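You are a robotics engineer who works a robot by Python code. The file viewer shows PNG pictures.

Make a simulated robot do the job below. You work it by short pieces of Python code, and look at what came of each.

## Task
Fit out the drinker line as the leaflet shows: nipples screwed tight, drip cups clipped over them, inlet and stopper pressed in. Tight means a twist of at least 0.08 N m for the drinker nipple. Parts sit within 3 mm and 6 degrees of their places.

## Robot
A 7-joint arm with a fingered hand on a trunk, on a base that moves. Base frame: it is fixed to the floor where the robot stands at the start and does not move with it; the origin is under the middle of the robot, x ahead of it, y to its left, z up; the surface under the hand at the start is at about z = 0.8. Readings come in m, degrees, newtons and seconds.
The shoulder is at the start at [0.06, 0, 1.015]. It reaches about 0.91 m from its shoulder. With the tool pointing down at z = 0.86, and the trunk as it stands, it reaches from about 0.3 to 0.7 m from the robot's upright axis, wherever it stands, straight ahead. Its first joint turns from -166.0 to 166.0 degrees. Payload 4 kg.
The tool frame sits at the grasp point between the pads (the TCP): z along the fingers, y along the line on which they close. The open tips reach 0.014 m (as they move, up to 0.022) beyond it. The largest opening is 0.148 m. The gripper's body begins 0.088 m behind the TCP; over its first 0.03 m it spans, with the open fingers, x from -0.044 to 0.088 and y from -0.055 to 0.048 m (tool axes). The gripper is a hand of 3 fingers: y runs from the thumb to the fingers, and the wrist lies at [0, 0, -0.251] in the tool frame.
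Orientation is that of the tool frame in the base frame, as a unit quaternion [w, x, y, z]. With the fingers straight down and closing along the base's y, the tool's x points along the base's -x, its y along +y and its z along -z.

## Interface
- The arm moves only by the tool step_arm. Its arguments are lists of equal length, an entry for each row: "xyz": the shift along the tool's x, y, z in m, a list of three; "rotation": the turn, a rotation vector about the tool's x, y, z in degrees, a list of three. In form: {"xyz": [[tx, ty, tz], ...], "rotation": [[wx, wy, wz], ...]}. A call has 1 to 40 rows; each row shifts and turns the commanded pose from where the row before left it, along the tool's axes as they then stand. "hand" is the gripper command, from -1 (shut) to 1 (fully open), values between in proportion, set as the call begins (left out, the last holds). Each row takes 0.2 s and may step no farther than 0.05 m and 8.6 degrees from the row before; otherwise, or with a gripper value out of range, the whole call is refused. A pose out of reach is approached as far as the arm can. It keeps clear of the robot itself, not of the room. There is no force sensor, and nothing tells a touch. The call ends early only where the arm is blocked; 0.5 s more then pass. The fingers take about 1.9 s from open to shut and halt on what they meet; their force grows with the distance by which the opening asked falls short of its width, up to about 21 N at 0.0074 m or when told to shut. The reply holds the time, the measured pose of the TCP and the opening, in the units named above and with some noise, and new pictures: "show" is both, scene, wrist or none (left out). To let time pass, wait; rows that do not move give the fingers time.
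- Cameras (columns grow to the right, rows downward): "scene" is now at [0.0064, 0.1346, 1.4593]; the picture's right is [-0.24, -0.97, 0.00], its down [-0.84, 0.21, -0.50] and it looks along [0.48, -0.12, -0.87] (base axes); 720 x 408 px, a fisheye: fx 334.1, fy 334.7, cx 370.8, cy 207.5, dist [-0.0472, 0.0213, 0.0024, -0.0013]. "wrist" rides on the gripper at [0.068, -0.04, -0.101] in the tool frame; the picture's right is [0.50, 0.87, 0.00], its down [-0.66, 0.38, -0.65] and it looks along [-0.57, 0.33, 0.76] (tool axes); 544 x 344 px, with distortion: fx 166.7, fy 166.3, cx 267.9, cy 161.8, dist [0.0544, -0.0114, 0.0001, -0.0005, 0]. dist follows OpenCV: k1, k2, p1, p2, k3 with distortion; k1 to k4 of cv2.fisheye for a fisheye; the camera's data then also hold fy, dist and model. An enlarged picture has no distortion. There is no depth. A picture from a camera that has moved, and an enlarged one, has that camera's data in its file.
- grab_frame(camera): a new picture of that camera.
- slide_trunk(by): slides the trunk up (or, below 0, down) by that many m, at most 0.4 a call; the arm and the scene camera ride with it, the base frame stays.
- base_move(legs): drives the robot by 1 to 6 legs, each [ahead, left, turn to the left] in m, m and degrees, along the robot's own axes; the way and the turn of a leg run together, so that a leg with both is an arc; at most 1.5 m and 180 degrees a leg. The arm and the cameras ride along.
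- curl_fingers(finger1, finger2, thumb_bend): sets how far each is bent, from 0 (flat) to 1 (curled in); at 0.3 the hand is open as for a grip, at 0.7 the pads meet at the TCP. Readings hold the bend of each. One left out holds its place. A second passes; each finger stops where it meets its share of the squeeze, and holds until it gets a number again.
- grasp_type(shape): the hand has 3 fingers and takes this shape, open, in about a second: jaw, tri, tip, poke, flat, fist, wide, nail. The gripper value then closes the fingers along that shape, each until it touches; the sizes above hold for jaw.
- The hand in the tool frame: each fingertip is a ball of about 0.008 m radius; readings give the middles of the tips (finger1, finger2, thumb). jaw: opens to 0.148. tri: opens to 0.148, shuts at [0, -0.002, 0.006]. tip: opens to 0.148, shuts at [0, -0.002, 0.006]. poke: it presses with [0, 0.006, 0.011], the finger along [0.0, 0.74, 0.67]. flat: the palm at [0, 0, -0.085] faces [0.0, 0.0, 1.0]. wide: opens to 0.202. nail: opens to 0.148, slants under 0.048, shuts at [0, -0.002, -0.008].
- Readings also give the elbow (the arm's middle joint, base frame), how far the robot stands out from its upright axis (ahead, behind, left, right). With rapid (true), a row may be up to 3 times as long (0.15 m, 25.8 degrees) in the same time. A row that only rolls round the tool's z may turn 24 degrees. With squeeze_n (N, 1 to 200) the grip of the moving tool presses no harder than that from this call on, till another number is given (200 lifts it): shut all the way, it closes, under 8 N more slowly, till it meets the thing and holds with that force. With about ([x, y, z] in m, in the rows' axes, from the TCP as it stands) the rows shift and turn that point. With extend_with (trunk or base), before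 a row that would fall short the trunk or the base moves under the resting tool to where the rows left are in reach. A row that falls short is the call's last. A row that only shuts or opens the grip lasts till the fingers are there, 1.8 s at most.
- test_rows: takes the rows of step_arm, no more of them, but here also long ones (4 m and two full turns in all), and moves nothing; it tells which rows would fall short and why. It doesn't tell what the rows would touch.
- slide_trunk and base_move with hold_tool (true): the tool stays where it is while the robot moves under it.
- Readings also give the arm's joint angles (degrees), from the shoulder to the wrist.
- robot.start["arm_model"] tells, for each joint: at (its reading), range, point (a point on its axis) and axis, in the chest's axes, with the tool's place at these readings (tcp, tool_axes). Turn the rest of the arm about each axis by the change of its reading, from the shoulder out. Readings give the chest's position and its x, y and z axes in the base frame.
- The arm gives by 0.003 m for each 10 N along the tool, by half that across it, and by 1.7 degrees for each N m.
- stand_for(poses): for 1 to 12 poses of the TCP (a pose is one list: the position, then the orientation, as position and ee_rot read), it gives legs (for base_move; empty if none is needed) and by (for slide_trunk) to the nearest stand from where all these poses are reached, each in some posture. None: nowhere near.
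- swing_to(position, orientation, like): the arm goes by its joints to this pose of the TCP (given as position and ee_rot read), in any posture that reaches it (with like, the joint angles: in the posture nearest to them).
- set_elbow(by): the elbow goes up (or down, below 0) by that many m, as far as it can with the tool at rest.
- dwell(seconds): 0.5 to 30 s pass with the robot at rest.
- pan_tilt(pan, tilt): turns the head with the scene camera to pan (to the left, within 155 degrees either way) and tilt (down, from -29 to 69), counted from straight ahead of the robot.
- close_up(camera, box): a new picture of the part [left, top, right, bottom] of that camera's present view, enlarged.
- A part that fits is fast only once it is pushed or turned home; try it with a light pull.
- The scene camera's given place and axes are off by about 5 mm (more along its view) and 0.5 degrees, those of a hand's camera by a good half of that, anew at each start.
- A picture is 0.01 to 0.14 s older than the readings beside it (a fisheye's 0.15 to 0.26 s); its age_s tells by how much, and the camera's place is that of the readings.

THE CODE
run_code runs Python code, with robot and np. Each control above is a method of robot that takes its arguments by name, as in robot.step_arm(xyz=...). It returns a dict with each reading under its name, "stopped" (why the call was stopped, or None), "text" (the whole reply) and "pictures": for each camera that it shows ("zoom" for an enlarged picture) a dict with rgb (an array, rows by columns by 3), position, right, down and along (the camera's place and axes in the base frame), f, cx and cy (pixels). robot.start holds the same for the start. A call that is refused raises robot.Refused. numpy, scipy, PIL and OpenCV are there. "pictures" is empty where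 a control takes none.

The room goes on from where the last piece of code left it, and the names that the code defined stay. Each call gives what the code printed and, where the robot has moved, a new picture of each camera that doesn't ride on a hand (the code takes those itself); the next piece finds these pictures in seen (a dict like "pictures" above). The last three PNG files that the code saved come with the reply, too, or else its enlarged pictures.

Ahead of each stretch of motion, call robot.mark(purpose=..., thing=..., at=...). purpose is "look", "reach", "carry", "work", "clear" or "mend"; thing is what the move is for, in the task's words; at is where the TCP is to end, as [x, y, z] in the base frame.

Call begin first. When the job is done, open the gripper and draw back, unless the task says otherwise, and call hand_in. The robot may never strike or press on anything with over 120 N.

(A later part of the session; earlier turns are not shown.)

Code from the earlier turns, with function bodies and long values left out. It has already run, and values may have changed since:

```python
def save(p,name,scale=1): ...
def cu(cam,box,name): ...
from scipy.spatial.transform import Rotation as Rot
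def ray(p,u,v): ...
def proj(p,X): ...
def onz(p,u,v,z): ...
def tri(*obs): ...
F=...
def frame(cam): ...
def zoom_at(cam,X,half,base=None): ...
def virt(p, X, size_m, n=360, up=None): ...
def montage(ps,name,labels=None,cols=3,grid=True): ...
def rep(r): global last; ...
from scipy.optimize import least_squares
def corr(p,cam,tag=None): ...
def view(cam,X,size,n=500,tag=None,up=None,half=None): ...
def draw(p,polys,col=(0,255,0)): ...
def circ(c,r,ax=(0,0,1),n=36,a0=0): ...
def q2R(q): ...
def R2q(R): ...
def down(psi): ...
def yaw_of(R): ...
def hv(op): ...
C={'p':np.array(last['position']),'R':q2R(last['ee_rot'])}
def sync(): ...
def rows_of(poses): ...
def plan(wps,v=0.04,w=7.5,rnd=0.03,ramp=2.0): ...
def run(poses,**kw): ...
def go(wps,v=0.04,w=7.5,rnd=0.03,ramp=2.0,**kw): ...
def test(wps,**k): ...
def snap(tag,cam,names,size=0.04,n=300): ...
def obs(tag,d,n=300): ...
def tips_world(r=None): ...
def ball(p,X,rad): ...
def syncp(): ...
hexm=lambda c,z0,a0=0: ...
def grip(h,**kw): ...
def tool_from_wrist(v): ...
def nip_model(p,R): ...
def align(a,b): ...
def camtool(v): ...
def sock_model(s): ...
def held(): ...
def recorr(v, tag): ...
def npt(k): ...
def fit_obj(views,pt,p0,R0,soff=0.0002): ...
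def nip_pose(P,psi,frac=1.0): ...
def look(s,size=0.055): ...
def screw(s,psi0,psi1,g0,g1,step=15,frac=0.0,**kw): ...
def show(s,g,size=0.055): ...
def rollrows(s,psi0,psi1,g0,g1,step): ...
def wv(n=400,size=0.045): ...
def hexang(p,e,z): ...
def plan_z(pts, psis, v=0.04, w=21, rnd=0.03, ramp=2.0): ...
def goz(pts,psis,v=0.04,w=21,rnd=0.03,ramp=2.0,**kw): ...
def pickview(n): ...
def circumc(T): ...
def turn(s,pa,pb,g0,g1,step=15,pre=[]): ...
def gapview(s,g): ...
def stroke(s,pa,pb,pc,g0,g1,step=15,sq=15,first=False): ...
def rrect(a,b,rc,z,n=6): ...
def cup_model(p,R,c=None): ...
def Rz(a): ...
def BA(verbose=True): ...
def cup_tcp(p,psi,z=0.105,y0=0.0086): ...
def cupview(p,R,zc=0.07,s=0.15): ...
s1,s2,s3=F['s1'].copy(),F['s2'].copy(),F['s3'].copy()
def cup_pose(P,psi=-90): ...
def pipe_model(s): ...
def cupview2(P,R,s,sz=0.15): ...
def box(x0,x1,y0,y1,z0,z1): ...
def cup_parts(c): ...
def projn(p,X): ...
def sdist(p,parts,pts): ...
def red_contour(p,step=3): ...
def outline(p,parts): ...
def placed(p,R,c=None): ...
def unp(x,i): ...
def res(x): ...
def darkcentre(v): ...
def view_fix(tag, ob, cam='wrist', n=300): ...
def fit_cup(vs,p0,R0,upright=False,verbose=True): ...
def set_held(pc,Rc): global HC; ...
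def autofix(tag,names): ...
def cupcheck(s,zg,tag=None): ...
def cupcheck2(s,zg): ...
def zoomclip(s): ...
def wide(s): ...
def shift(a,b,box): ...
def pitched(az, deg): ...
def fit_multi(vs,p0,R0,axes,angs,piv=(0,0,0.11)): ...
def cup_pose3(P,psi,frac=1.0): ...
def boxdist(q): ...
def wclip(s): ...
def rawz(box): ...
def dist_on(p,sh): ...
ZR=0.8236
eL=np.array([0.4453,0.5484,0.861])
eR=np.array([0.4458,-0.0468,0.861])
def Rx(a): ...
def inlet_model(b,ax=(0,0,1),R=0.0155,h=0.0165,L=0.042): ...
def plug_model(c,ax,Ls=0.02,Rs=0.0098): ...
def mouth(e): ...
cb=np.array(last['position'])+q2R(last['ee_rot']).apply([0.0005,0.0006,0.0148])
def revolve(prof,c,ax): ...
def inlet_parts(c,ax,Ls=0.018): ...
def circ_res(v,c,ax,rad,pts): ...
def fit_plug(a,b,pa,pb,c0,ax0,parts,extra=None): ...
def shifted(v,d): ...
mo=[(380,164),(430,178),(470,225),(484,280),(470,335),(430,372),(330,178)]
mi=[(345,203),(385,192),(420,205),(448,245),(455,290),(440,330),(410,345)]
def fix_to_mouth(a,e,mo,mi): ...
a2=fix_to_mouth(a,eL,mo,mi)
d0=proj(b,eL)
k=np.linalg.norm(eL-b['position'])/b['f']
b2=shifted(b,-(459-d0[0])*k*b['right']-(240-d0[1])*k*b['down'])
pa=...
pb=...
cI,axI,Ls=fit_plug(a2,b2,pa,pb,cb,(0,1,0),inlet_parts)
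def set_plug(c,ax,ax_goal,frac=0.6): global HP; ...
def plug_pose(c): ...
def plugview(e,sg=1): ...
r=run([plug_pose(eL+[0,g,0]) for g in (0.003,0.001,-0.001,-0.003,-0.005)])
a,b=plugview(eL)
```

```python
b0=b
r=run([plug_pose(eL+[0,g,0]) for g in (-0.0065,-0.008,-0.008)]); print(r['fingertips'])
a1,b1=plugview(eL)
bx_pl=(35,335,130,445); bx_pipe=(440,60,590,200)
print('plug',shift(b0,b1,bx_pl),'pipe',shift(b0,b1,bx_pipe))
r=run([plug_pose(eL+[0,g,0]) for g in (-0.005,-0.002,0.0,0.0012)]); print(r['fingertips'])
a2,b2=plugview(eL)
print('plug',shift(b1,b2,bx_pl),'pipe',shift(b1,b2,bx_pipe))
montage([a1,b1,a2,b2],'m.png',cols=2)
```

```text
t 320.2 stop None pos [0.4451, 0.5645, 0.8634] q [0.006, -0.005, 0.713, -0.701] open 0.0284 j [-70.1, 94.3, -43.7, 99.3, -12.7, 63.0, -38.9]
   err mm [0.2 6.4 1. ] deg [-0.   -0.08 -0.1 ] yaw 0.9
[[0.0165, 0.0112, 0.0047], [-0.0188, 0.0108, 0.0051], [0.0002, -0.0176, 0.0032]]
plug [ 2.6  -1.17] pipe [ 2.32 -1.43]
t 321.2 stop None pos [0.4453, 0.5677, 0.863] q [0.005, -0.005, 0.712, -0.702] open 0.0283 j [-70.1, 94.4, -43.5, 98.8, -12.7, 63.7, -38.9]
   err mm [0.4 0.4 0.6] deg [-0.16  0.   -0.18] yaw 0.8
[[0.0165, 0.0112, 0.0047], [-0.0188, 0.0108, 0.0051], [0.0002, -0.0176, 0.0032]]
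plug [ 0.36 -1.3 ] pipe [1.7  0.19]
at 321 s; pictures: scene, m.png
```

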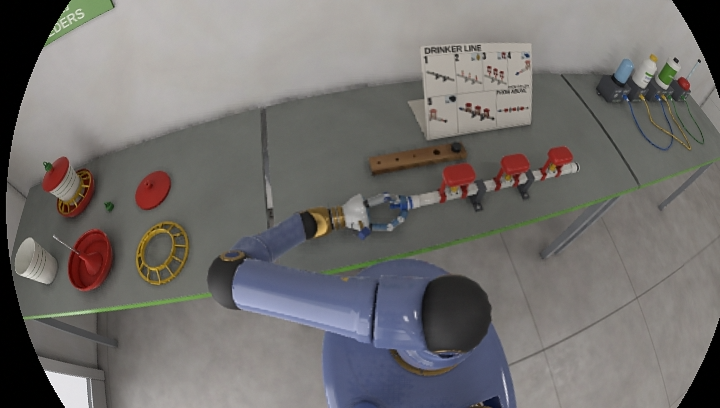

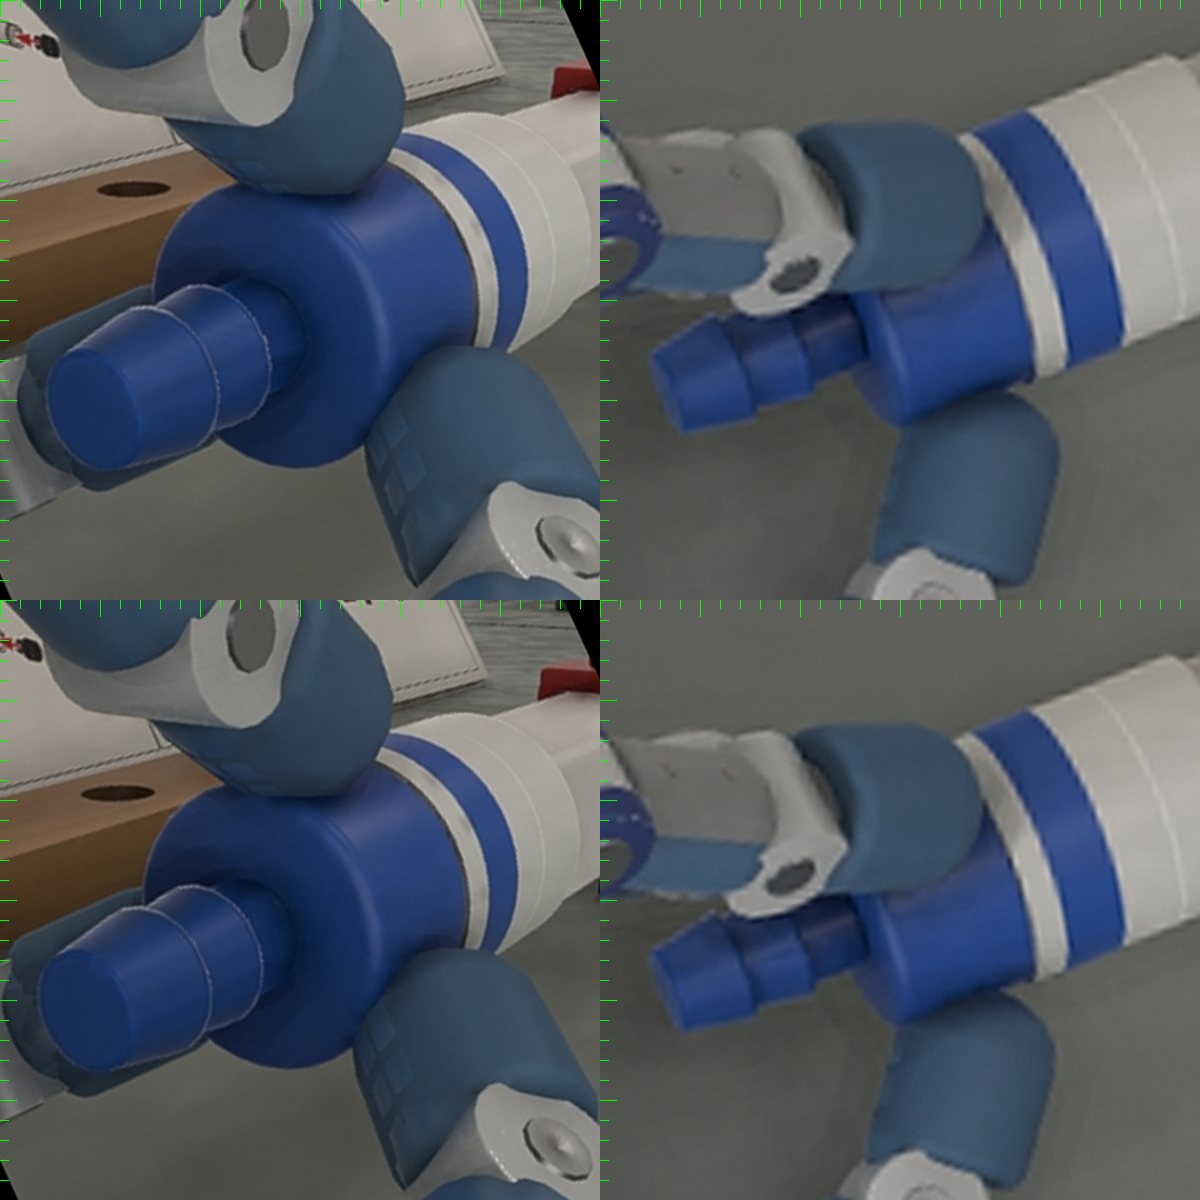

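```python
r=run([plug_pose(eL+[0,0.0027,0])]); print(r['fingertips'])
a3,b3=plugview(eL)
print('plug',shift(b1,b3,bx_pl),'pipe',shift(b1,b3,bx_pipe),'finger',shift(b2,b3,(270,400,470,560)))
montage([a3,b3],'m.png',cols=2)
```

```text
t 321.5 stop None pos [0.4453, 0.5679, 0.8631] q [0.005, -0.005, 0.712, -0.702] open 0.0283 j [-70.1, 94.3, -43.5, 98.8, -12.7, 63.7, -38.9]
   err mm [ 0.4 -0.9  0.7] deg [-0.16  0.   -0.18] yaw 0.8
[[0.0165, 0.0112, 0.0047], [-0.0188, 0.0108, 0.0051], [0.0002, -0.0176, 0.0032]]
plug [-1.23 -0.47] pipe [0.35 0.67] finger [-2.71  1.05]
at 322 s; pictures: scene, m.png
```

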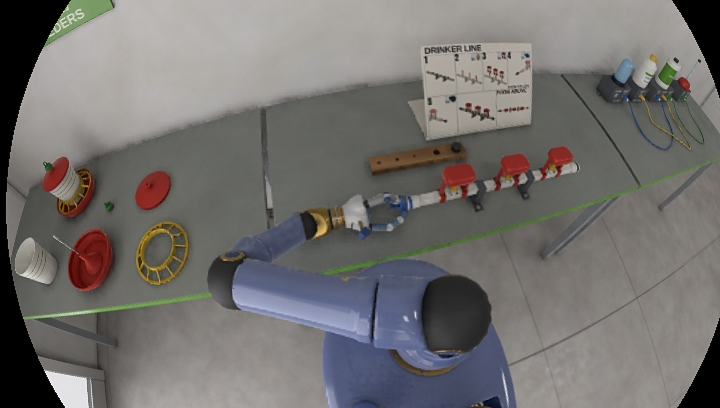

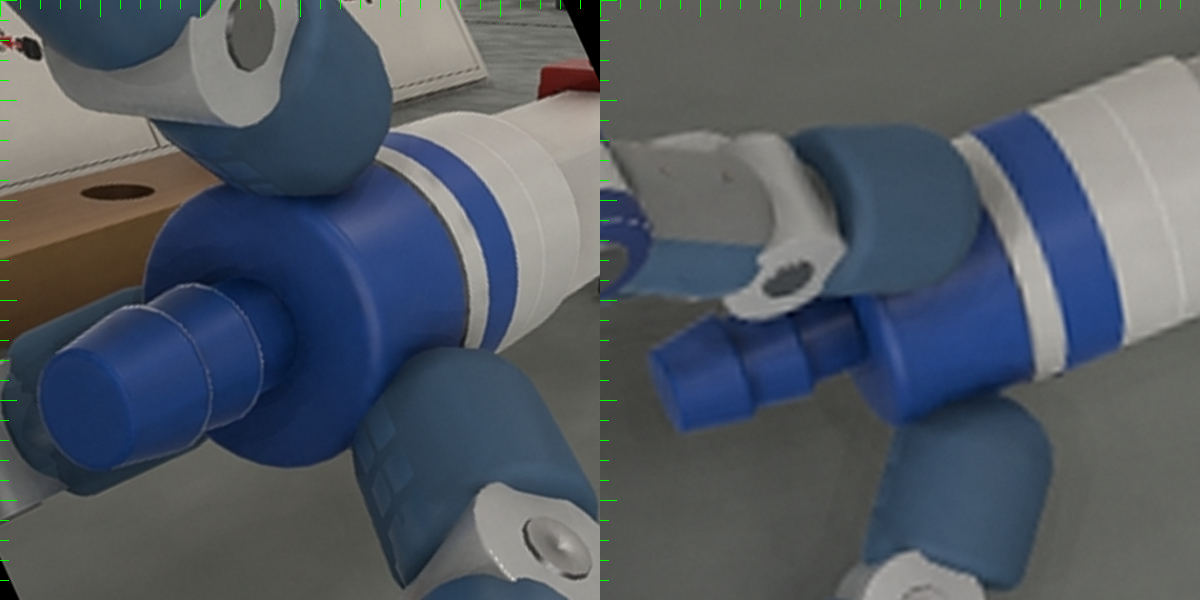

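```python
robot.mark(purpose='clear',thing='inlet',at=[0.445,0.625,0.865])
r=grip(hv(0.05)); p=C['p'].copy()
Ps=F['st'].copy(); gS=np.array([Ps[0],Ps[1],0.8395])
poses=plan([(p+[0,0.055,0.003],C['R']),([0.50,0.63,0.92],Rx(-62)*down(-15)),([0.60,0.46,0.95],Rx(-15)*down(-50)),(gS+[0,0,0.08],down(-60)),(gS+[0,0,0.035],down(-60))],v=0.03,w=7.5,rnd=0.015)
xs,rs=rows_of(poses); print(len(poses),robot.test_rows(xyz=xs,rotation=rs)['text'])
robot.mark(purpose='reach',thing='stopper',at=gS.tolist())
r=run(poses)
bS=np.array([Ps[0],Ps[1],ZR]); stm=[circ(bS,0.015),circ(bS+[0,0,0.0155],0.015)]
a=view('wrist',Ps-[0,0,0.005],0.075,600); b=view('scene',eL+[0,0.012,0],0.075,600,up=[0,0,1])
montage([draw(a,stm+[[np.array([r['position'][0],r['position'][1],0.8392])]]),b],'m.png')
```

```text
t 323.1 stop None pos [0.4453, 0.5692, 0.8628] q [0.006, -0.006, 0.712, -0.702] open 0.0512 j [-70.3, 94.2, -43.5, 98.7, -12.7, 64.0, -38.9]
   tips [[0.0273, 0.0167, 0.0066], [-0.0284, 0.0171, 0.0053], [0.0006, -0.0323, 0.006]] [0.56, 0.56, 0.56]
22 every row is in reach
fingertips at the last pose, as now bent (base frame): [[0.616, 0.364, 0.869], [0.644, 0.315, 0.87], [0.586, 0.315, 0.869]]
t 328.0 stop None pos [0.6136, 0.329, 0.8751] q [0.002, 0.5, 0.866, 0.0] open 0.0508 j [14.7, 62.1, -27.3, 69.1, 29.6, 55.3, -76.1]
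   err mm [-2.1 -2.   0.6] deg [-0.11 -0.2  -0.  ] yaw -60.0
at 328 s; pictures: scene, m.png
```

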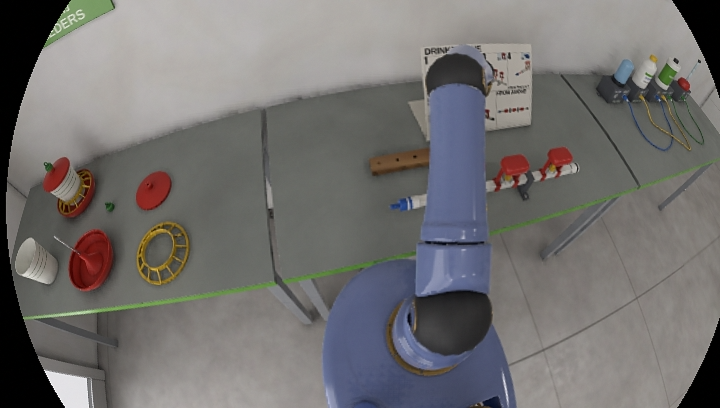

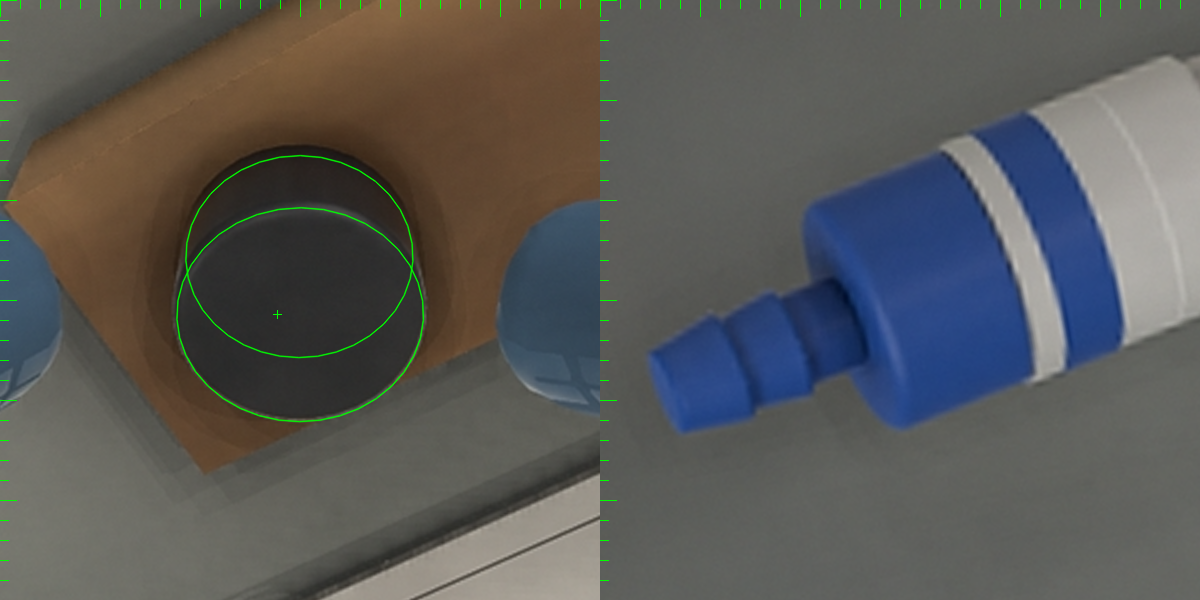

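```python
r=go([(gS+[0.0011,0.0014,-0.0005],down(-60))],v=0.015)
r=grip(-1); r=rep(robot.dwell(seconds=0.5)); print(r['fingertips'],circumc(r['fingertips']))
a=view('wrist',Ps-[0,0,0.005],0.08,700)
montage([draw(a,stm)],'m.png')
```

```text
t 329.6 stop None pos [0.6157, 0.3315, 0.8376] q [0.002, 0.5, 0.866, 0.0] open 0.0508 j [14.6, 66.1, -27.1, 67.9, 31.5, 52.8, -76.6]
   err mm [-1.1 -0.9 -1.4] deg [-0.11 -0.2  -0.  ] yaw -60.0
t 331.2 stop None pos [0.6157, 0.3315, 0.8376] q [0.002, 0.5, 0.866, 0.0] open 0.025 j [14.6, 66.1, -27.1, 67.9, 31.5, 52.8, -76.6]
   tips [[0.0168, 0.0101, 0.0057], [-0.0164, 0.0101, 0.0062], [0.0003, -0.0202, 0.0055]] [0.64, 0.64, 0.63]
t 331.7 stop None pos [0.6157, 0.3315, 0.8377] q [0.002, 0.5, 0.866, 0.0] open 0.0251 j [14.6, 66.1, -27.1, 67.9, 31.5, 52.8, -76.6]
[[0.0168, 0.0101, 0.0057], [-0.0164, 0.0101, 0.0062], [0.0003, -0.0202, 0.0055]] [ 0.0002 -0.0005]
at 332 s; pictures: scene, m.png
```

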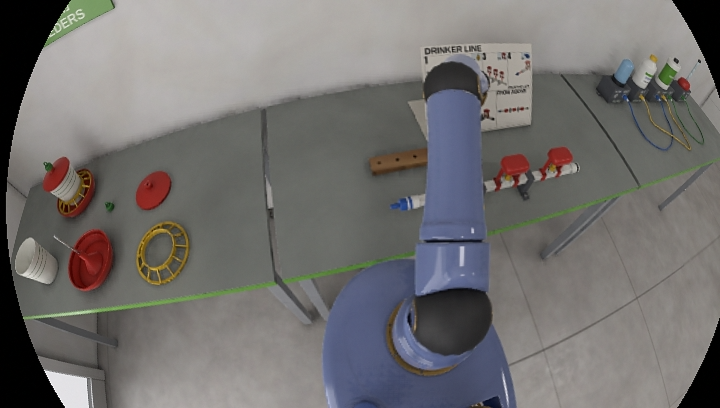

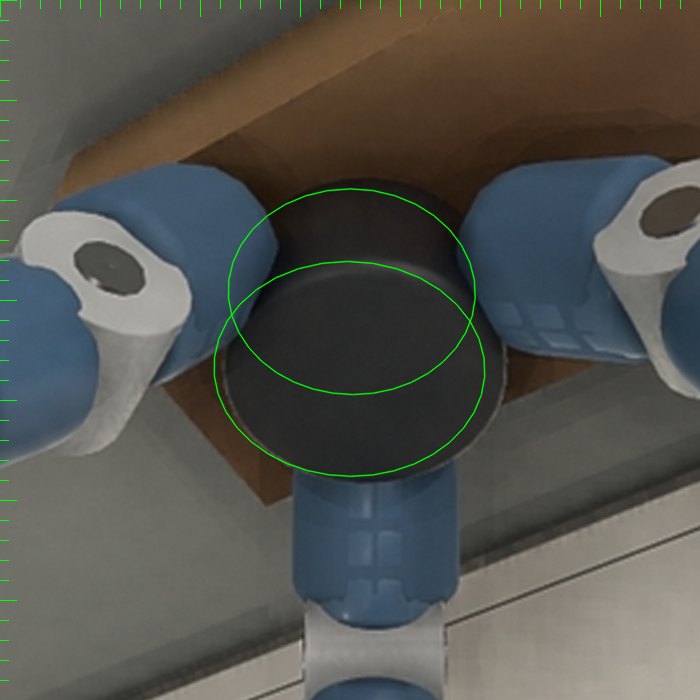

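```python
p=C['p'].copy()
robot.mark(purpose='carry',thing='stopper',at=(eR-[0,0.015,0]).tolist())
poses=[(p+[0,0,0.004],C['R']),(p+[0,0,0.012],C['R']),(p+[0,0,0.024],C['R'])]
Csave=dict(C); C['p']=poses[-1][0]
poses+=plan([(p+[0,0,0.06],down(-60)),([0.585,0.37,0.965],down(-60))],v=0.03,rnd=0.025); C.update(Csave)
r=run(poses); assert r['opening']>0.02
r=rep(robot.base_move(legs=[[0.0,-0.70,0]])); print(r['chest position'],r['fingertips']); sync()
RR=Rx(90)*down(-60); pre=eR-[0,0.047,0]
poses=plan([([0.51,-0.19,0.92],Rx(48)*down(-60)),(pre+[0.008,-0.025,0.018],Rx(86)*down(-60)),(pre+[0,-0.008,0.002],RR),(pre,RR)],v=0.03,w=7,rnd=0.025)
xs,rs=rows_of(poses+[(eR-[0,0.008,0],RR)]); print(len(poses),robot.test_rows(xyz=xs,rotation=rs)['text'])
b=view('scene',eR,0.07,600,up=[0,0,1]); montage([draw(b,mouth(eR),(255,0,0))],'m.png')
```

```text
t 334.0 stop None pos [0.5851, 0.3699, 0.9646] q [0.003, 0.5, 0.866, 0.0] open 0.0251 j [7.1, 47.1, -31.7, 82.9, 27.2, 57.4, -75.3]
   err mm [ 0.1 -0.1 -0.4] deg [-0.17 -0.3  -0.  ] yaw -60.0
t 338.6 stop None pos [0.5878, -0.3308, 0.9638] q [0.002, 0.497, 0.868, -0.001] open 0.025 j [7.1, 47.2, -31.7, 82.8, 27.2, 57.5, -75.3]
[0.0475, -0.0853, 1.1534] [[0.0174, 0.01, 0.0044], [-0.0164, 0.0101, 0.0062], [0.0003, -0.0202, 0.0055]]
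16 every row is in reach
fingertips at the last pose, as now bent (base frame): [[0.447, -0.05, 0.881], [0.464, -0.048, 0.852], [0.429, -0.048, 0.852]]
at 339 s; pictures: scene, m.png
```

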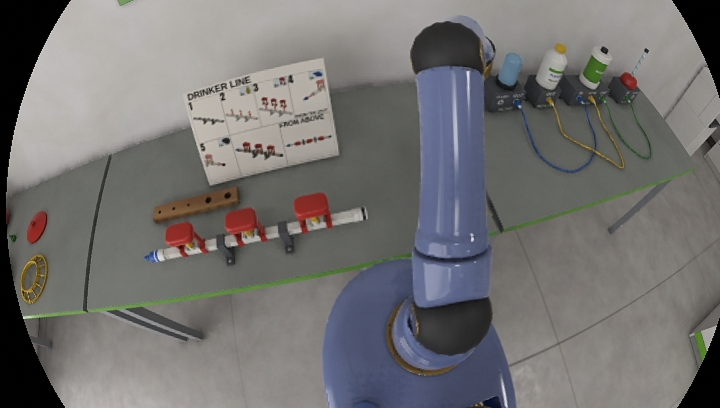

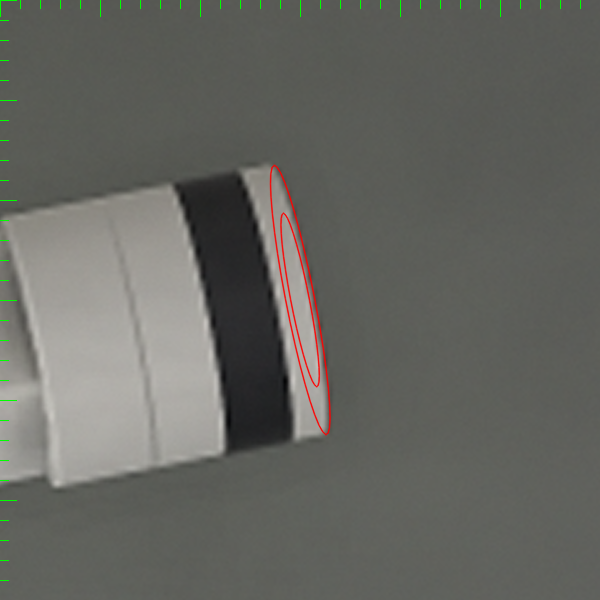

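```python
r=run(poses+[poses[-1]]); print(r['fingertips'],r['elbow'])
cb=np.array(last['position'])+q2R(last['ee_rot']).apply([0.0002,-0.0003,0.0148])
a=view('wrist',eR-[0,0.025,0],0.075,600,up=[0,0,1]); b=view('scene',eR-[0,0.025,0],0.085,600,up=[0,0,1])
montage([a,b,draw(draw(a,mouth(eR),(255,0,0)),plug_model(cb,(0,-1,0),0.0175)),draw(draw(b,mouth(eR),(255,0,0)),plug_model(cb,(0,-1,0),0.0175))],'m.png',cols=2)
```

```text
t 342.3 stop None pos [0.4461, -0.0931, 0.8632] q [-0.352, 0.354, 0.612, 0.613] open 0.0257 j [38.5, 80.2, 1.1, 90.4, 52.4, 94.9, -112.1]
   err mm [0.3 0.7 2.2] deg [-0.01 -0.09 -0.18] yaw -0.2
[[0.0174, 0.01, 0.0044], [-0.0164, 0.0101, 0.0062], [0.0003, -0.0202, 0.0055]] [0.3698, -0.2929, 1.1749]
at 342 s; pictures: scene, m.png
```

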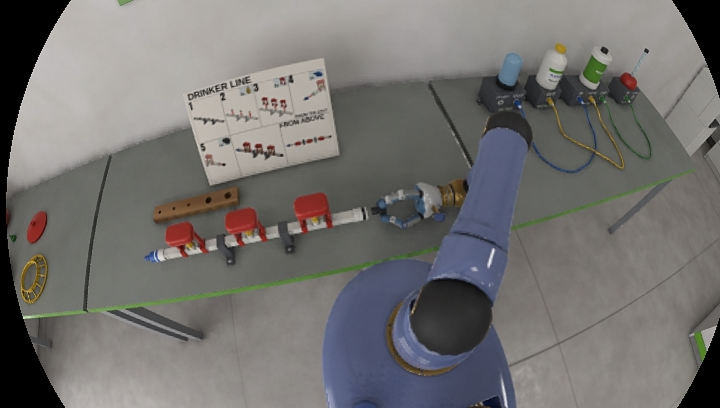

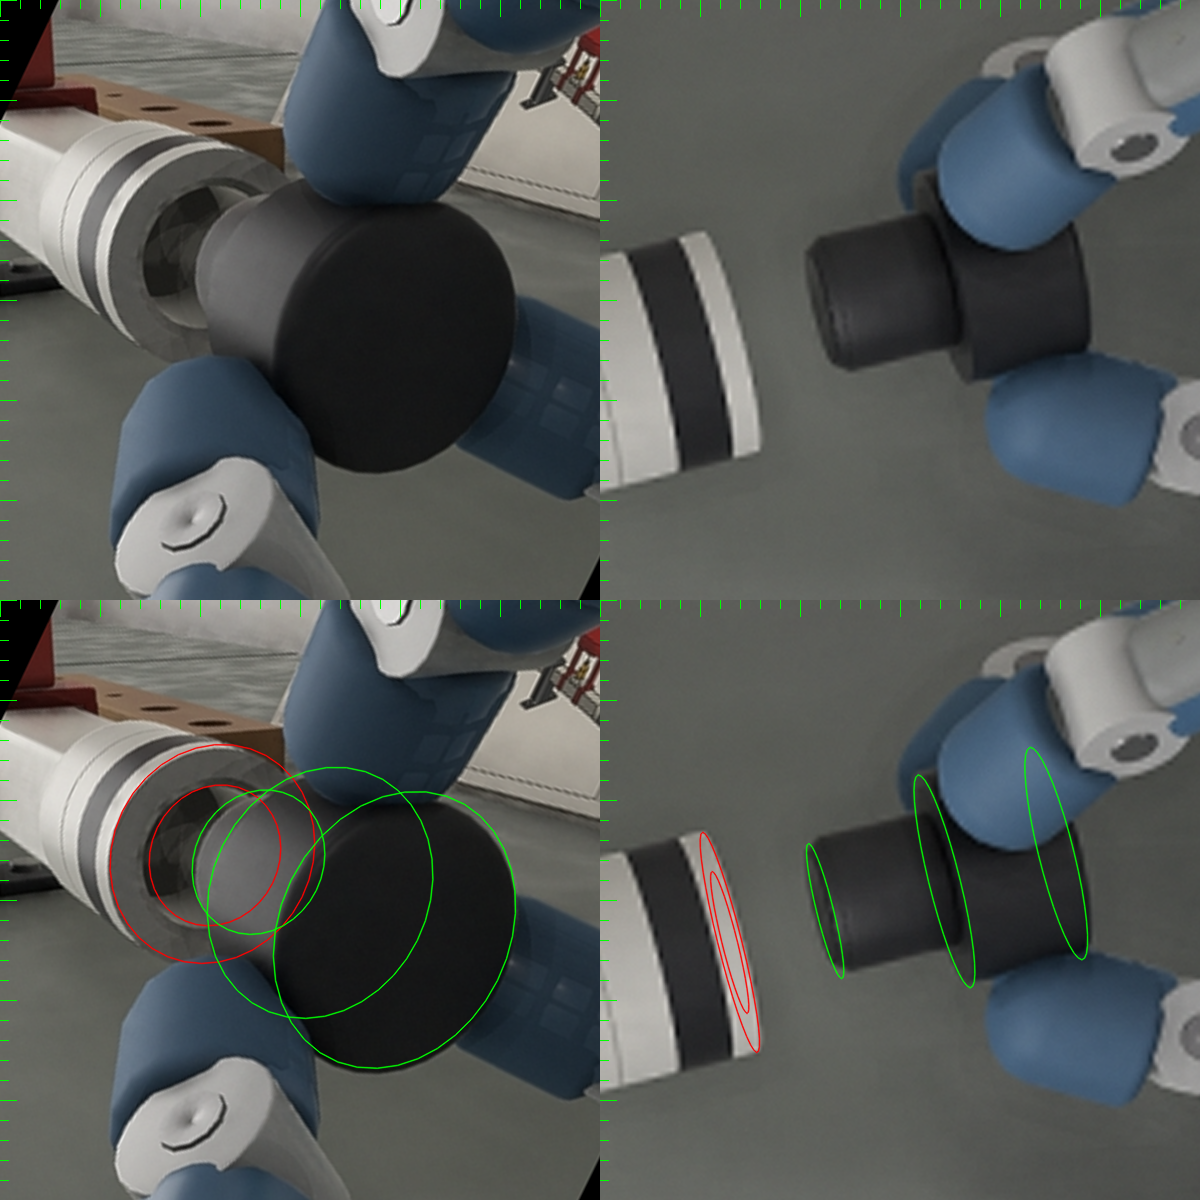

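```python
def stop_parts(c,ax,Ls=0.018):
    return [revolve([(0.0,0.0147),(0.0005,0.0152),(0.0158,0.0152),(0.0175,0.0138)],c,ax),revolve([(0,0.0096),(-Ls+0.002,0.0096),(-Ls,0.0082)],c,ax)]
mo=[(108,270),(118,220),(150,175),(200,147),(245,150),(280,168),(125,320),(160,352)]; mi=[(138,268),(148,225),(175,192),(215,178),(255,188),(150,310),(185,331)]
a2=fix_to_mouth(a,eR,mo,mi)
d0=proj(b,eR); print(d0); k=np.linalg.norm(eR-b['position'])/b['f']; b2=shifted(b,-(131-d0[0])*k*b['right']-(341-d0[1])*k*b['down'])
pa=[(197,280),(203,245),(225,212),(245,200),(275,188),(300,179),(211,335),(340,466),(378,473),(420,463),(465,432),(500,380),(516,300),(505,245),(470,212)]
pb=[(225,237),(270,226),(310,217),(250,370),(300,359),(345,347),(206,260),(215,305),(228,350),(372,380),(400,374),(490,320),(486,275),(477,235),(325,172)]
cS,axS,Ls=fit_plug(a2,b2,pa,pb,cb,(0,-1,0),stop_parts)
print('tip offset from mouth',cS-axS*Ls-eR)
montage([draw(outline(a2,stop_parts(cS,axS,Ls)),mouth(eR),(255,0,0)),draw(outline(b2,stop_parts(cS,axS,Ls)),mouth(eR),(255,0,0))],'m.png')
```

```text
wrist shift mm [0.3794 0.1314 0.0817 0.2811 0.216 ] 5.0
[129.1257 341.9381]
plug [ 0.4464 -0.0785  0.8628] axis [ 0.0171 -0.9994 -0.0299] Ls 0.0182 cost 28.2
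tip offset from mouth [ 0.0003 -0.0136  0.0024]
at 342 s; pictures: m.png
```

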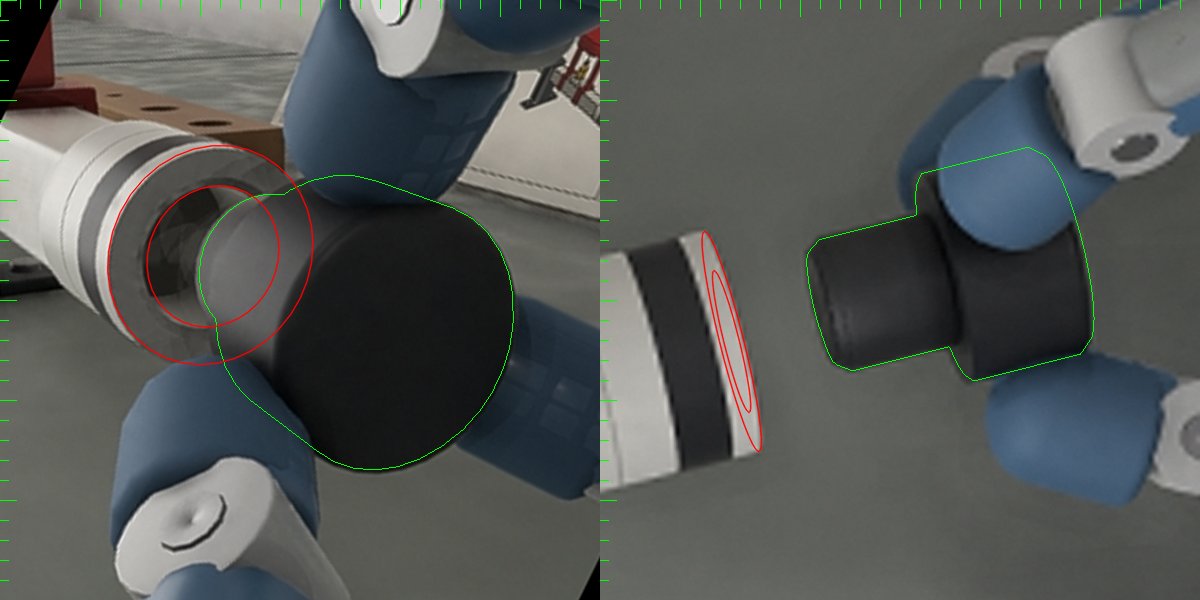

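```python
set_plug(cS,axS,(0,-1,0))
r=run([plug_pose(eR+[0,-g,dz]) for g,dz in ((0.029,0.001),(0.025,0.0005),(0.0215,0.0004),(0.0195,0.0004))]); print(r['fingertips'])
a,b=plugview(eR,-1); c_=eR+[0,-0.0195,0]
montage([draw(outline(a,stop_parts(c_,(0,-1,0))),mouth(eR),(255,0,0)),draw(outline(b,stop_parts(c_,(0,-1,0))),mouth(eR),(255,0,0))],'m.png')
```

```text
t 343.6 stop None pos [0.4453, -0.0807, 0.8613] q [-0.347, 0.36, 0.616, 0.609] open 0.0257 j [37.7, 79.3, 1.6, 93.0, 53.4, 92.3, -112.9]
   err mm [0.3 0.9 1.5] deg [ 0.01 -0.02 -0.04] yaw -2.4
[[0.0174, 0.01, 0.0044], [-0.0164, 0.0101, 0.0062], [0.0003, -0.0202, 0.0055]]
at 344 s; pictures: scene, m.png
```

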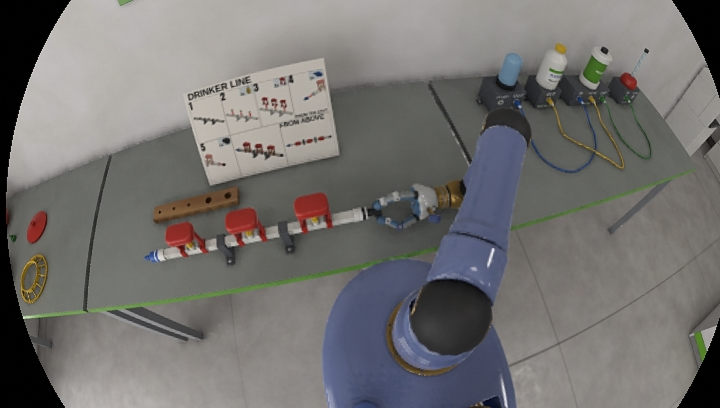

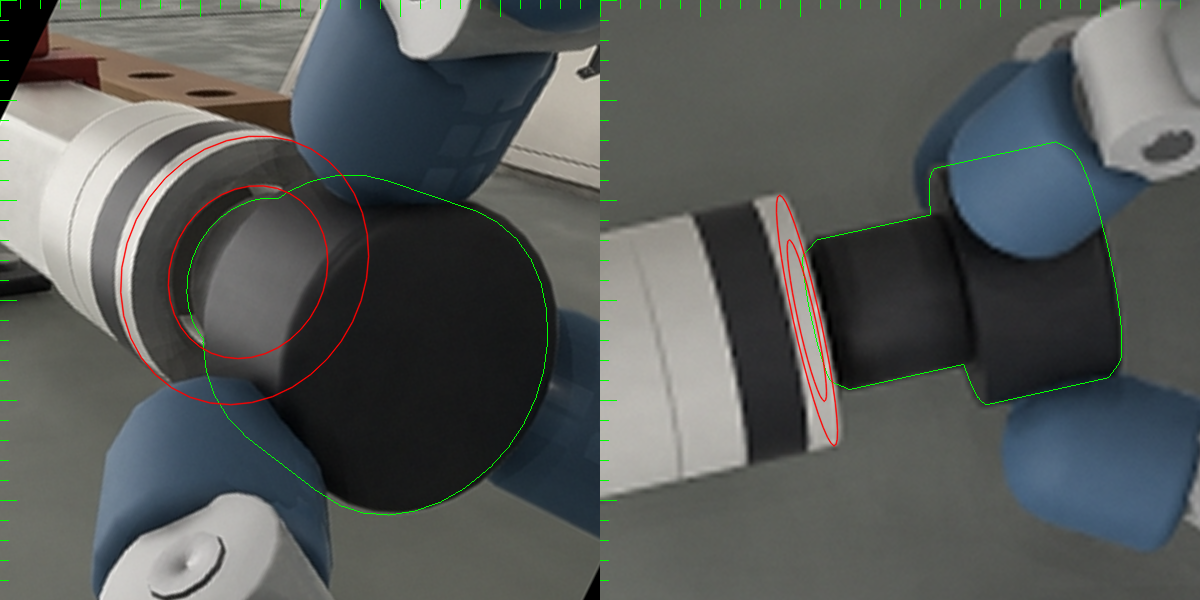

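```python
robot.mark(purpose='work',thing='stopper',at=(eR-[0,0.015,0]).tolist())
r=run([plug_pose(eR+[0,-g,0.0004]) for g in (0.017,0.014,0.011,0.008,0.005,0.0025,0.0,-0.0025,-0.005)]); print(r['fingertips'])
a0,b0=plugview(eR,-1); montage([a0,b0],'m.png')
```

```text
t 345.6 stop None pos [0.4467, -0.0615, 0.8615] q [-0.346, 0.36, 0.616, 0.609] open 0.0262 j [36.7, 78.8, 2.9, 95.5, 54.6, 89.8, -113.8]
   err mm [ 1.7 -4.4  1.7] deg [-0.03 -0.09 -0.11] yaw -2.5
[[0.0174, 0.01, 0.0044], [-0.0171, 0.0098, 0.0046], [0.0002, -0.021, 0.0052]]
at 346 s; pictures: scene, m.png
```

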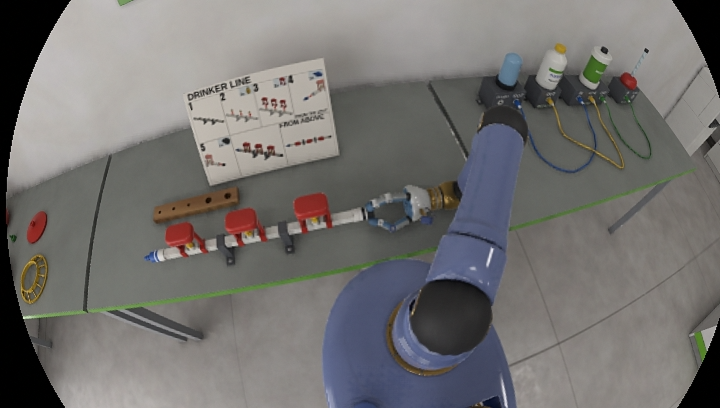

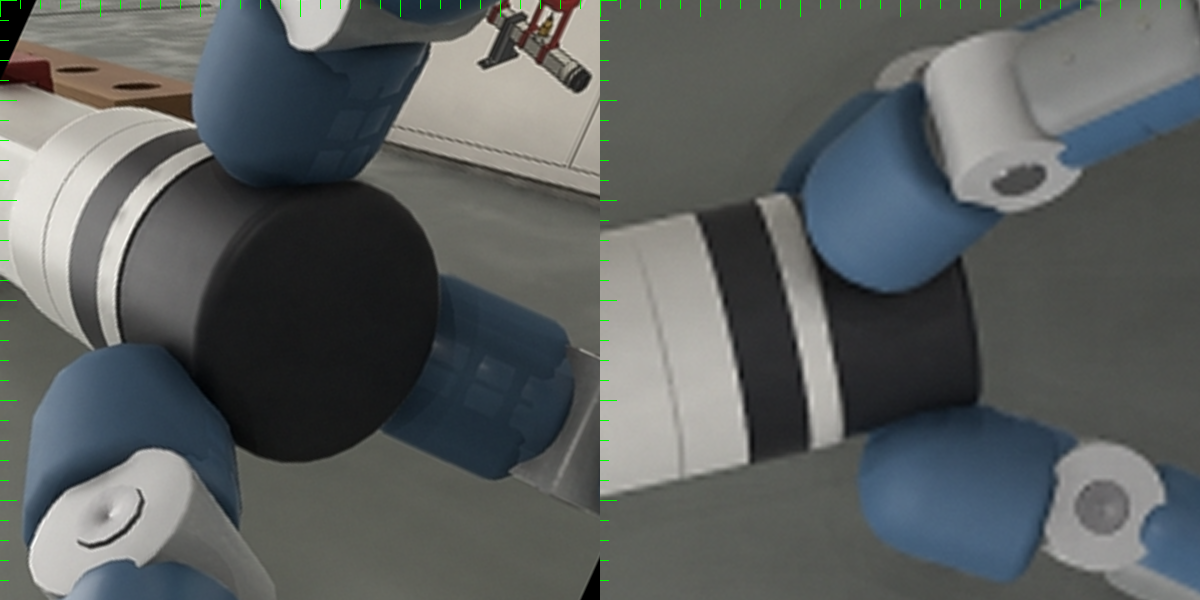

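```python
r=run([plug_pose(eR+[0,-g,0.0004]) for g in (-0.0065,-0.0075,-0.0075)])
a1,b1=plugview(eR,-1)
bx_pl=(345,300,400,400); bx_pipe=(90,190,230,470)
print('plug',shift(b0,b1,bx_pl),'pipe',shift(b0,b1,bx_pipe))
r=run([plug_pose(eR+[0,-g,0.0004]) for g in (-0.0045,-0.0015,0.0008,0.0022)])
a2,b2=plugview(eR,-1)
print('plug',shift(b1,b2,bx_pl),'pipe',shift(b1,b2,bx_pipe))
montage([a1,b1,a2,b2],'m.png',cols=2)
```

```text
t 346.5 stop None pos [0.4468, -0.0612, 0.8613] q [-0.346, 0.36, 0.616, 0.609] open 0.0266 j [36.7, 78.9, 3.0, 95.5, 54.6, 89.7, -113.8]
   err mm [ 1.8 -6.6  1.5] deg [-0.03 -0.09 -0.11] yaw -2.5
plug [-4.76  1.59] pipe [-3.66  0.73]
t 347.6 stop None pos [0.4467, -0.0629, 0.8605] q [-0.348, 0.359, 0.616, 0.609] open 0.0264 j [36.9, 79.1, 2.9, 94.9, 54.3, 90.2, -113.5]
   err mm [1.7 1.4 0.7] deg [ 0.09 -0.02  0.1 ] yaw -2.1
plug [2.05 1.09] pipe [2.1  0.65]
at 348 s; pictures: scene, m.png
```

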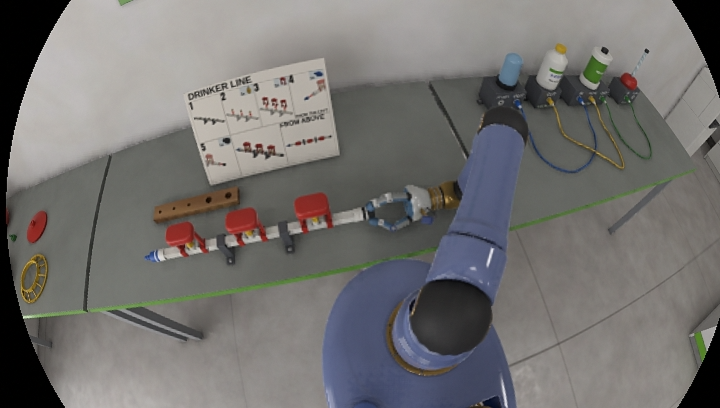

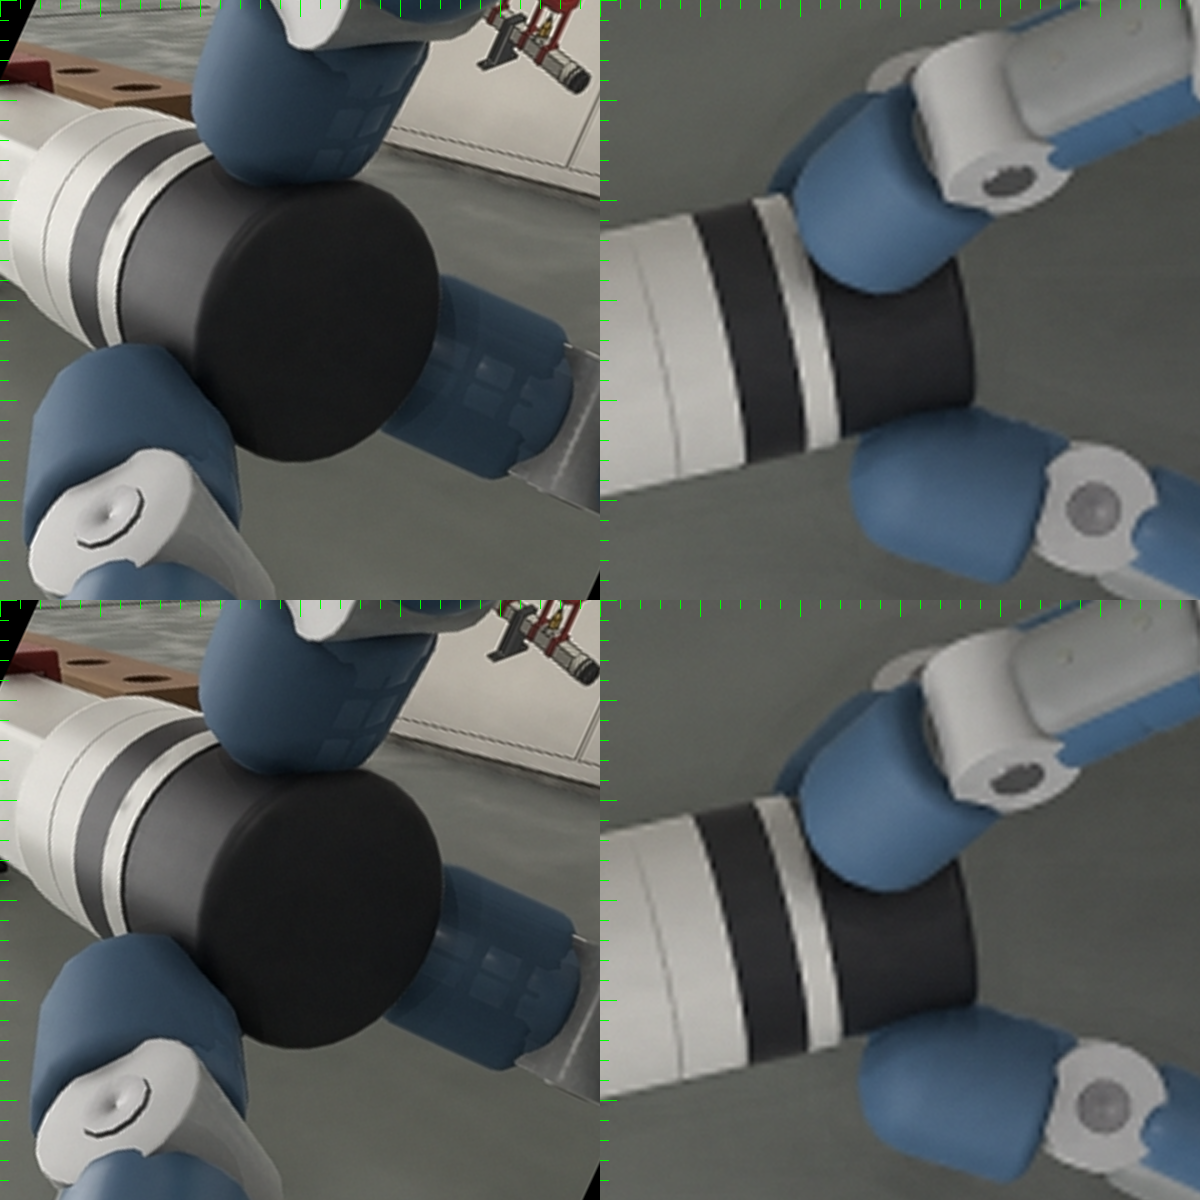

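```python
p=C['p'].copy()
robot.mark(purpose='clear',thing='stopper',at=[0.47,-0.18,0.97])
r=grip(hv(0.052))
ps_=plan([(p+[0,-0.04,0.003],C['R']),([0.47,-0.18,0.97],Rx(60)*down(-60))],v=0.03,w=7,rnd=0.015)
r=run(ps_[:5]); r=run(ps_[5:],hand=1.0); r=rep(robot.dwell(seconds=1.0))
full=view('scene',np.array([0.446,0.25,0.88]),0.75,1000,half=150); save(full,'full.png')
ims=[]
for s_ in (s1,s2,s3):
    v_=view('scene',s_+[0,0,0.02],0.14,500,up=[0,0,1]); p_,R_=fit_cup([v_],np.array([s_[0],s_[1],0.849]),Rz(90),upright=True); print('  rel',p_-s_); ims.append(v_)
ims+=[view('scene',eL+[0,0.012,0],0.08,500,up=[0,0,1]),view('scene',eR-[0,0.005,0],0.08,500,up=[0,0,1]),view('scene',s3+[0,0,0.0],0.06,500,up=[0,0,1])]
montage(ims,'m.png',grid=False)
```

```text
t 349.0 stop None pos [0.4458, -0.0636, 0.8607] q [-0.348, 0.36, 0.616, 0.608] open 0.0512 j [37.0, 79.1, 2.9, 94.9, 54.3, 90.2, -113.5]
   tips [[0.0284, 0.0171, 0.0061], [-0.0295, 0.0172, 0.0056], [0.0009, -0.0342, 0.0055]] [0.56, 0.56, 0.56]
t 350.5 stop None pos [0.4596, -0.1487, 0.9248] q [-0.295, 0.405, 0.696, 0.515] open 0.0509 j [37.3, 61.1, -4.7, 97.9, 49.9, 89.2, -106.3]
   err mm [ 0.4 -1.5  1.3] deg [ 0.23  0.04 -0.14] yaw -27.5
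t 351.6 stop None pos [0.472, -0.1789, 0.9709] q [-0.251, 0.432, 0.75, 0.433] open 0.1287 j [33.5, 49.1, -9.6, 99.1, 46.4, 87.0, -99.8]
   err mm [2.  1.1 0.9] deg [0.08 0.04 0.14] yaw -40.7
t 352.8 stop None pos [0.4718, -0.1788, 0.9708] q [-0.252, 0.432, 0.75, 0.434] open 0.1465 j [33.5, 49.1, -9.5, 99.1, 46.5, 87.1, -99.8]
cup [0.4459 0.4213 0.8491] axis [-0.0003 -0.0002  1.    ] yaw 90.2 rms 1.56 n 470
  rel [ 0.0006  0.0007 -0.033 ]
cup [0.4463 0.2512 0.849 ] axis [-0.001  -0.0002  1.    ] yaw 90.0 rms 1.57 n 470
  rel [ 0.0007  0.0004 -0.0332]
cup [0.4456 0.0809 0.8505] axis [-0.002 -0.     1.   ] yaw 90.2 rms 1.33 n 453
  rel [-0.0001  0.0002 -0.0317]
at 353 s; pictures: scene, full.png, m.png
```

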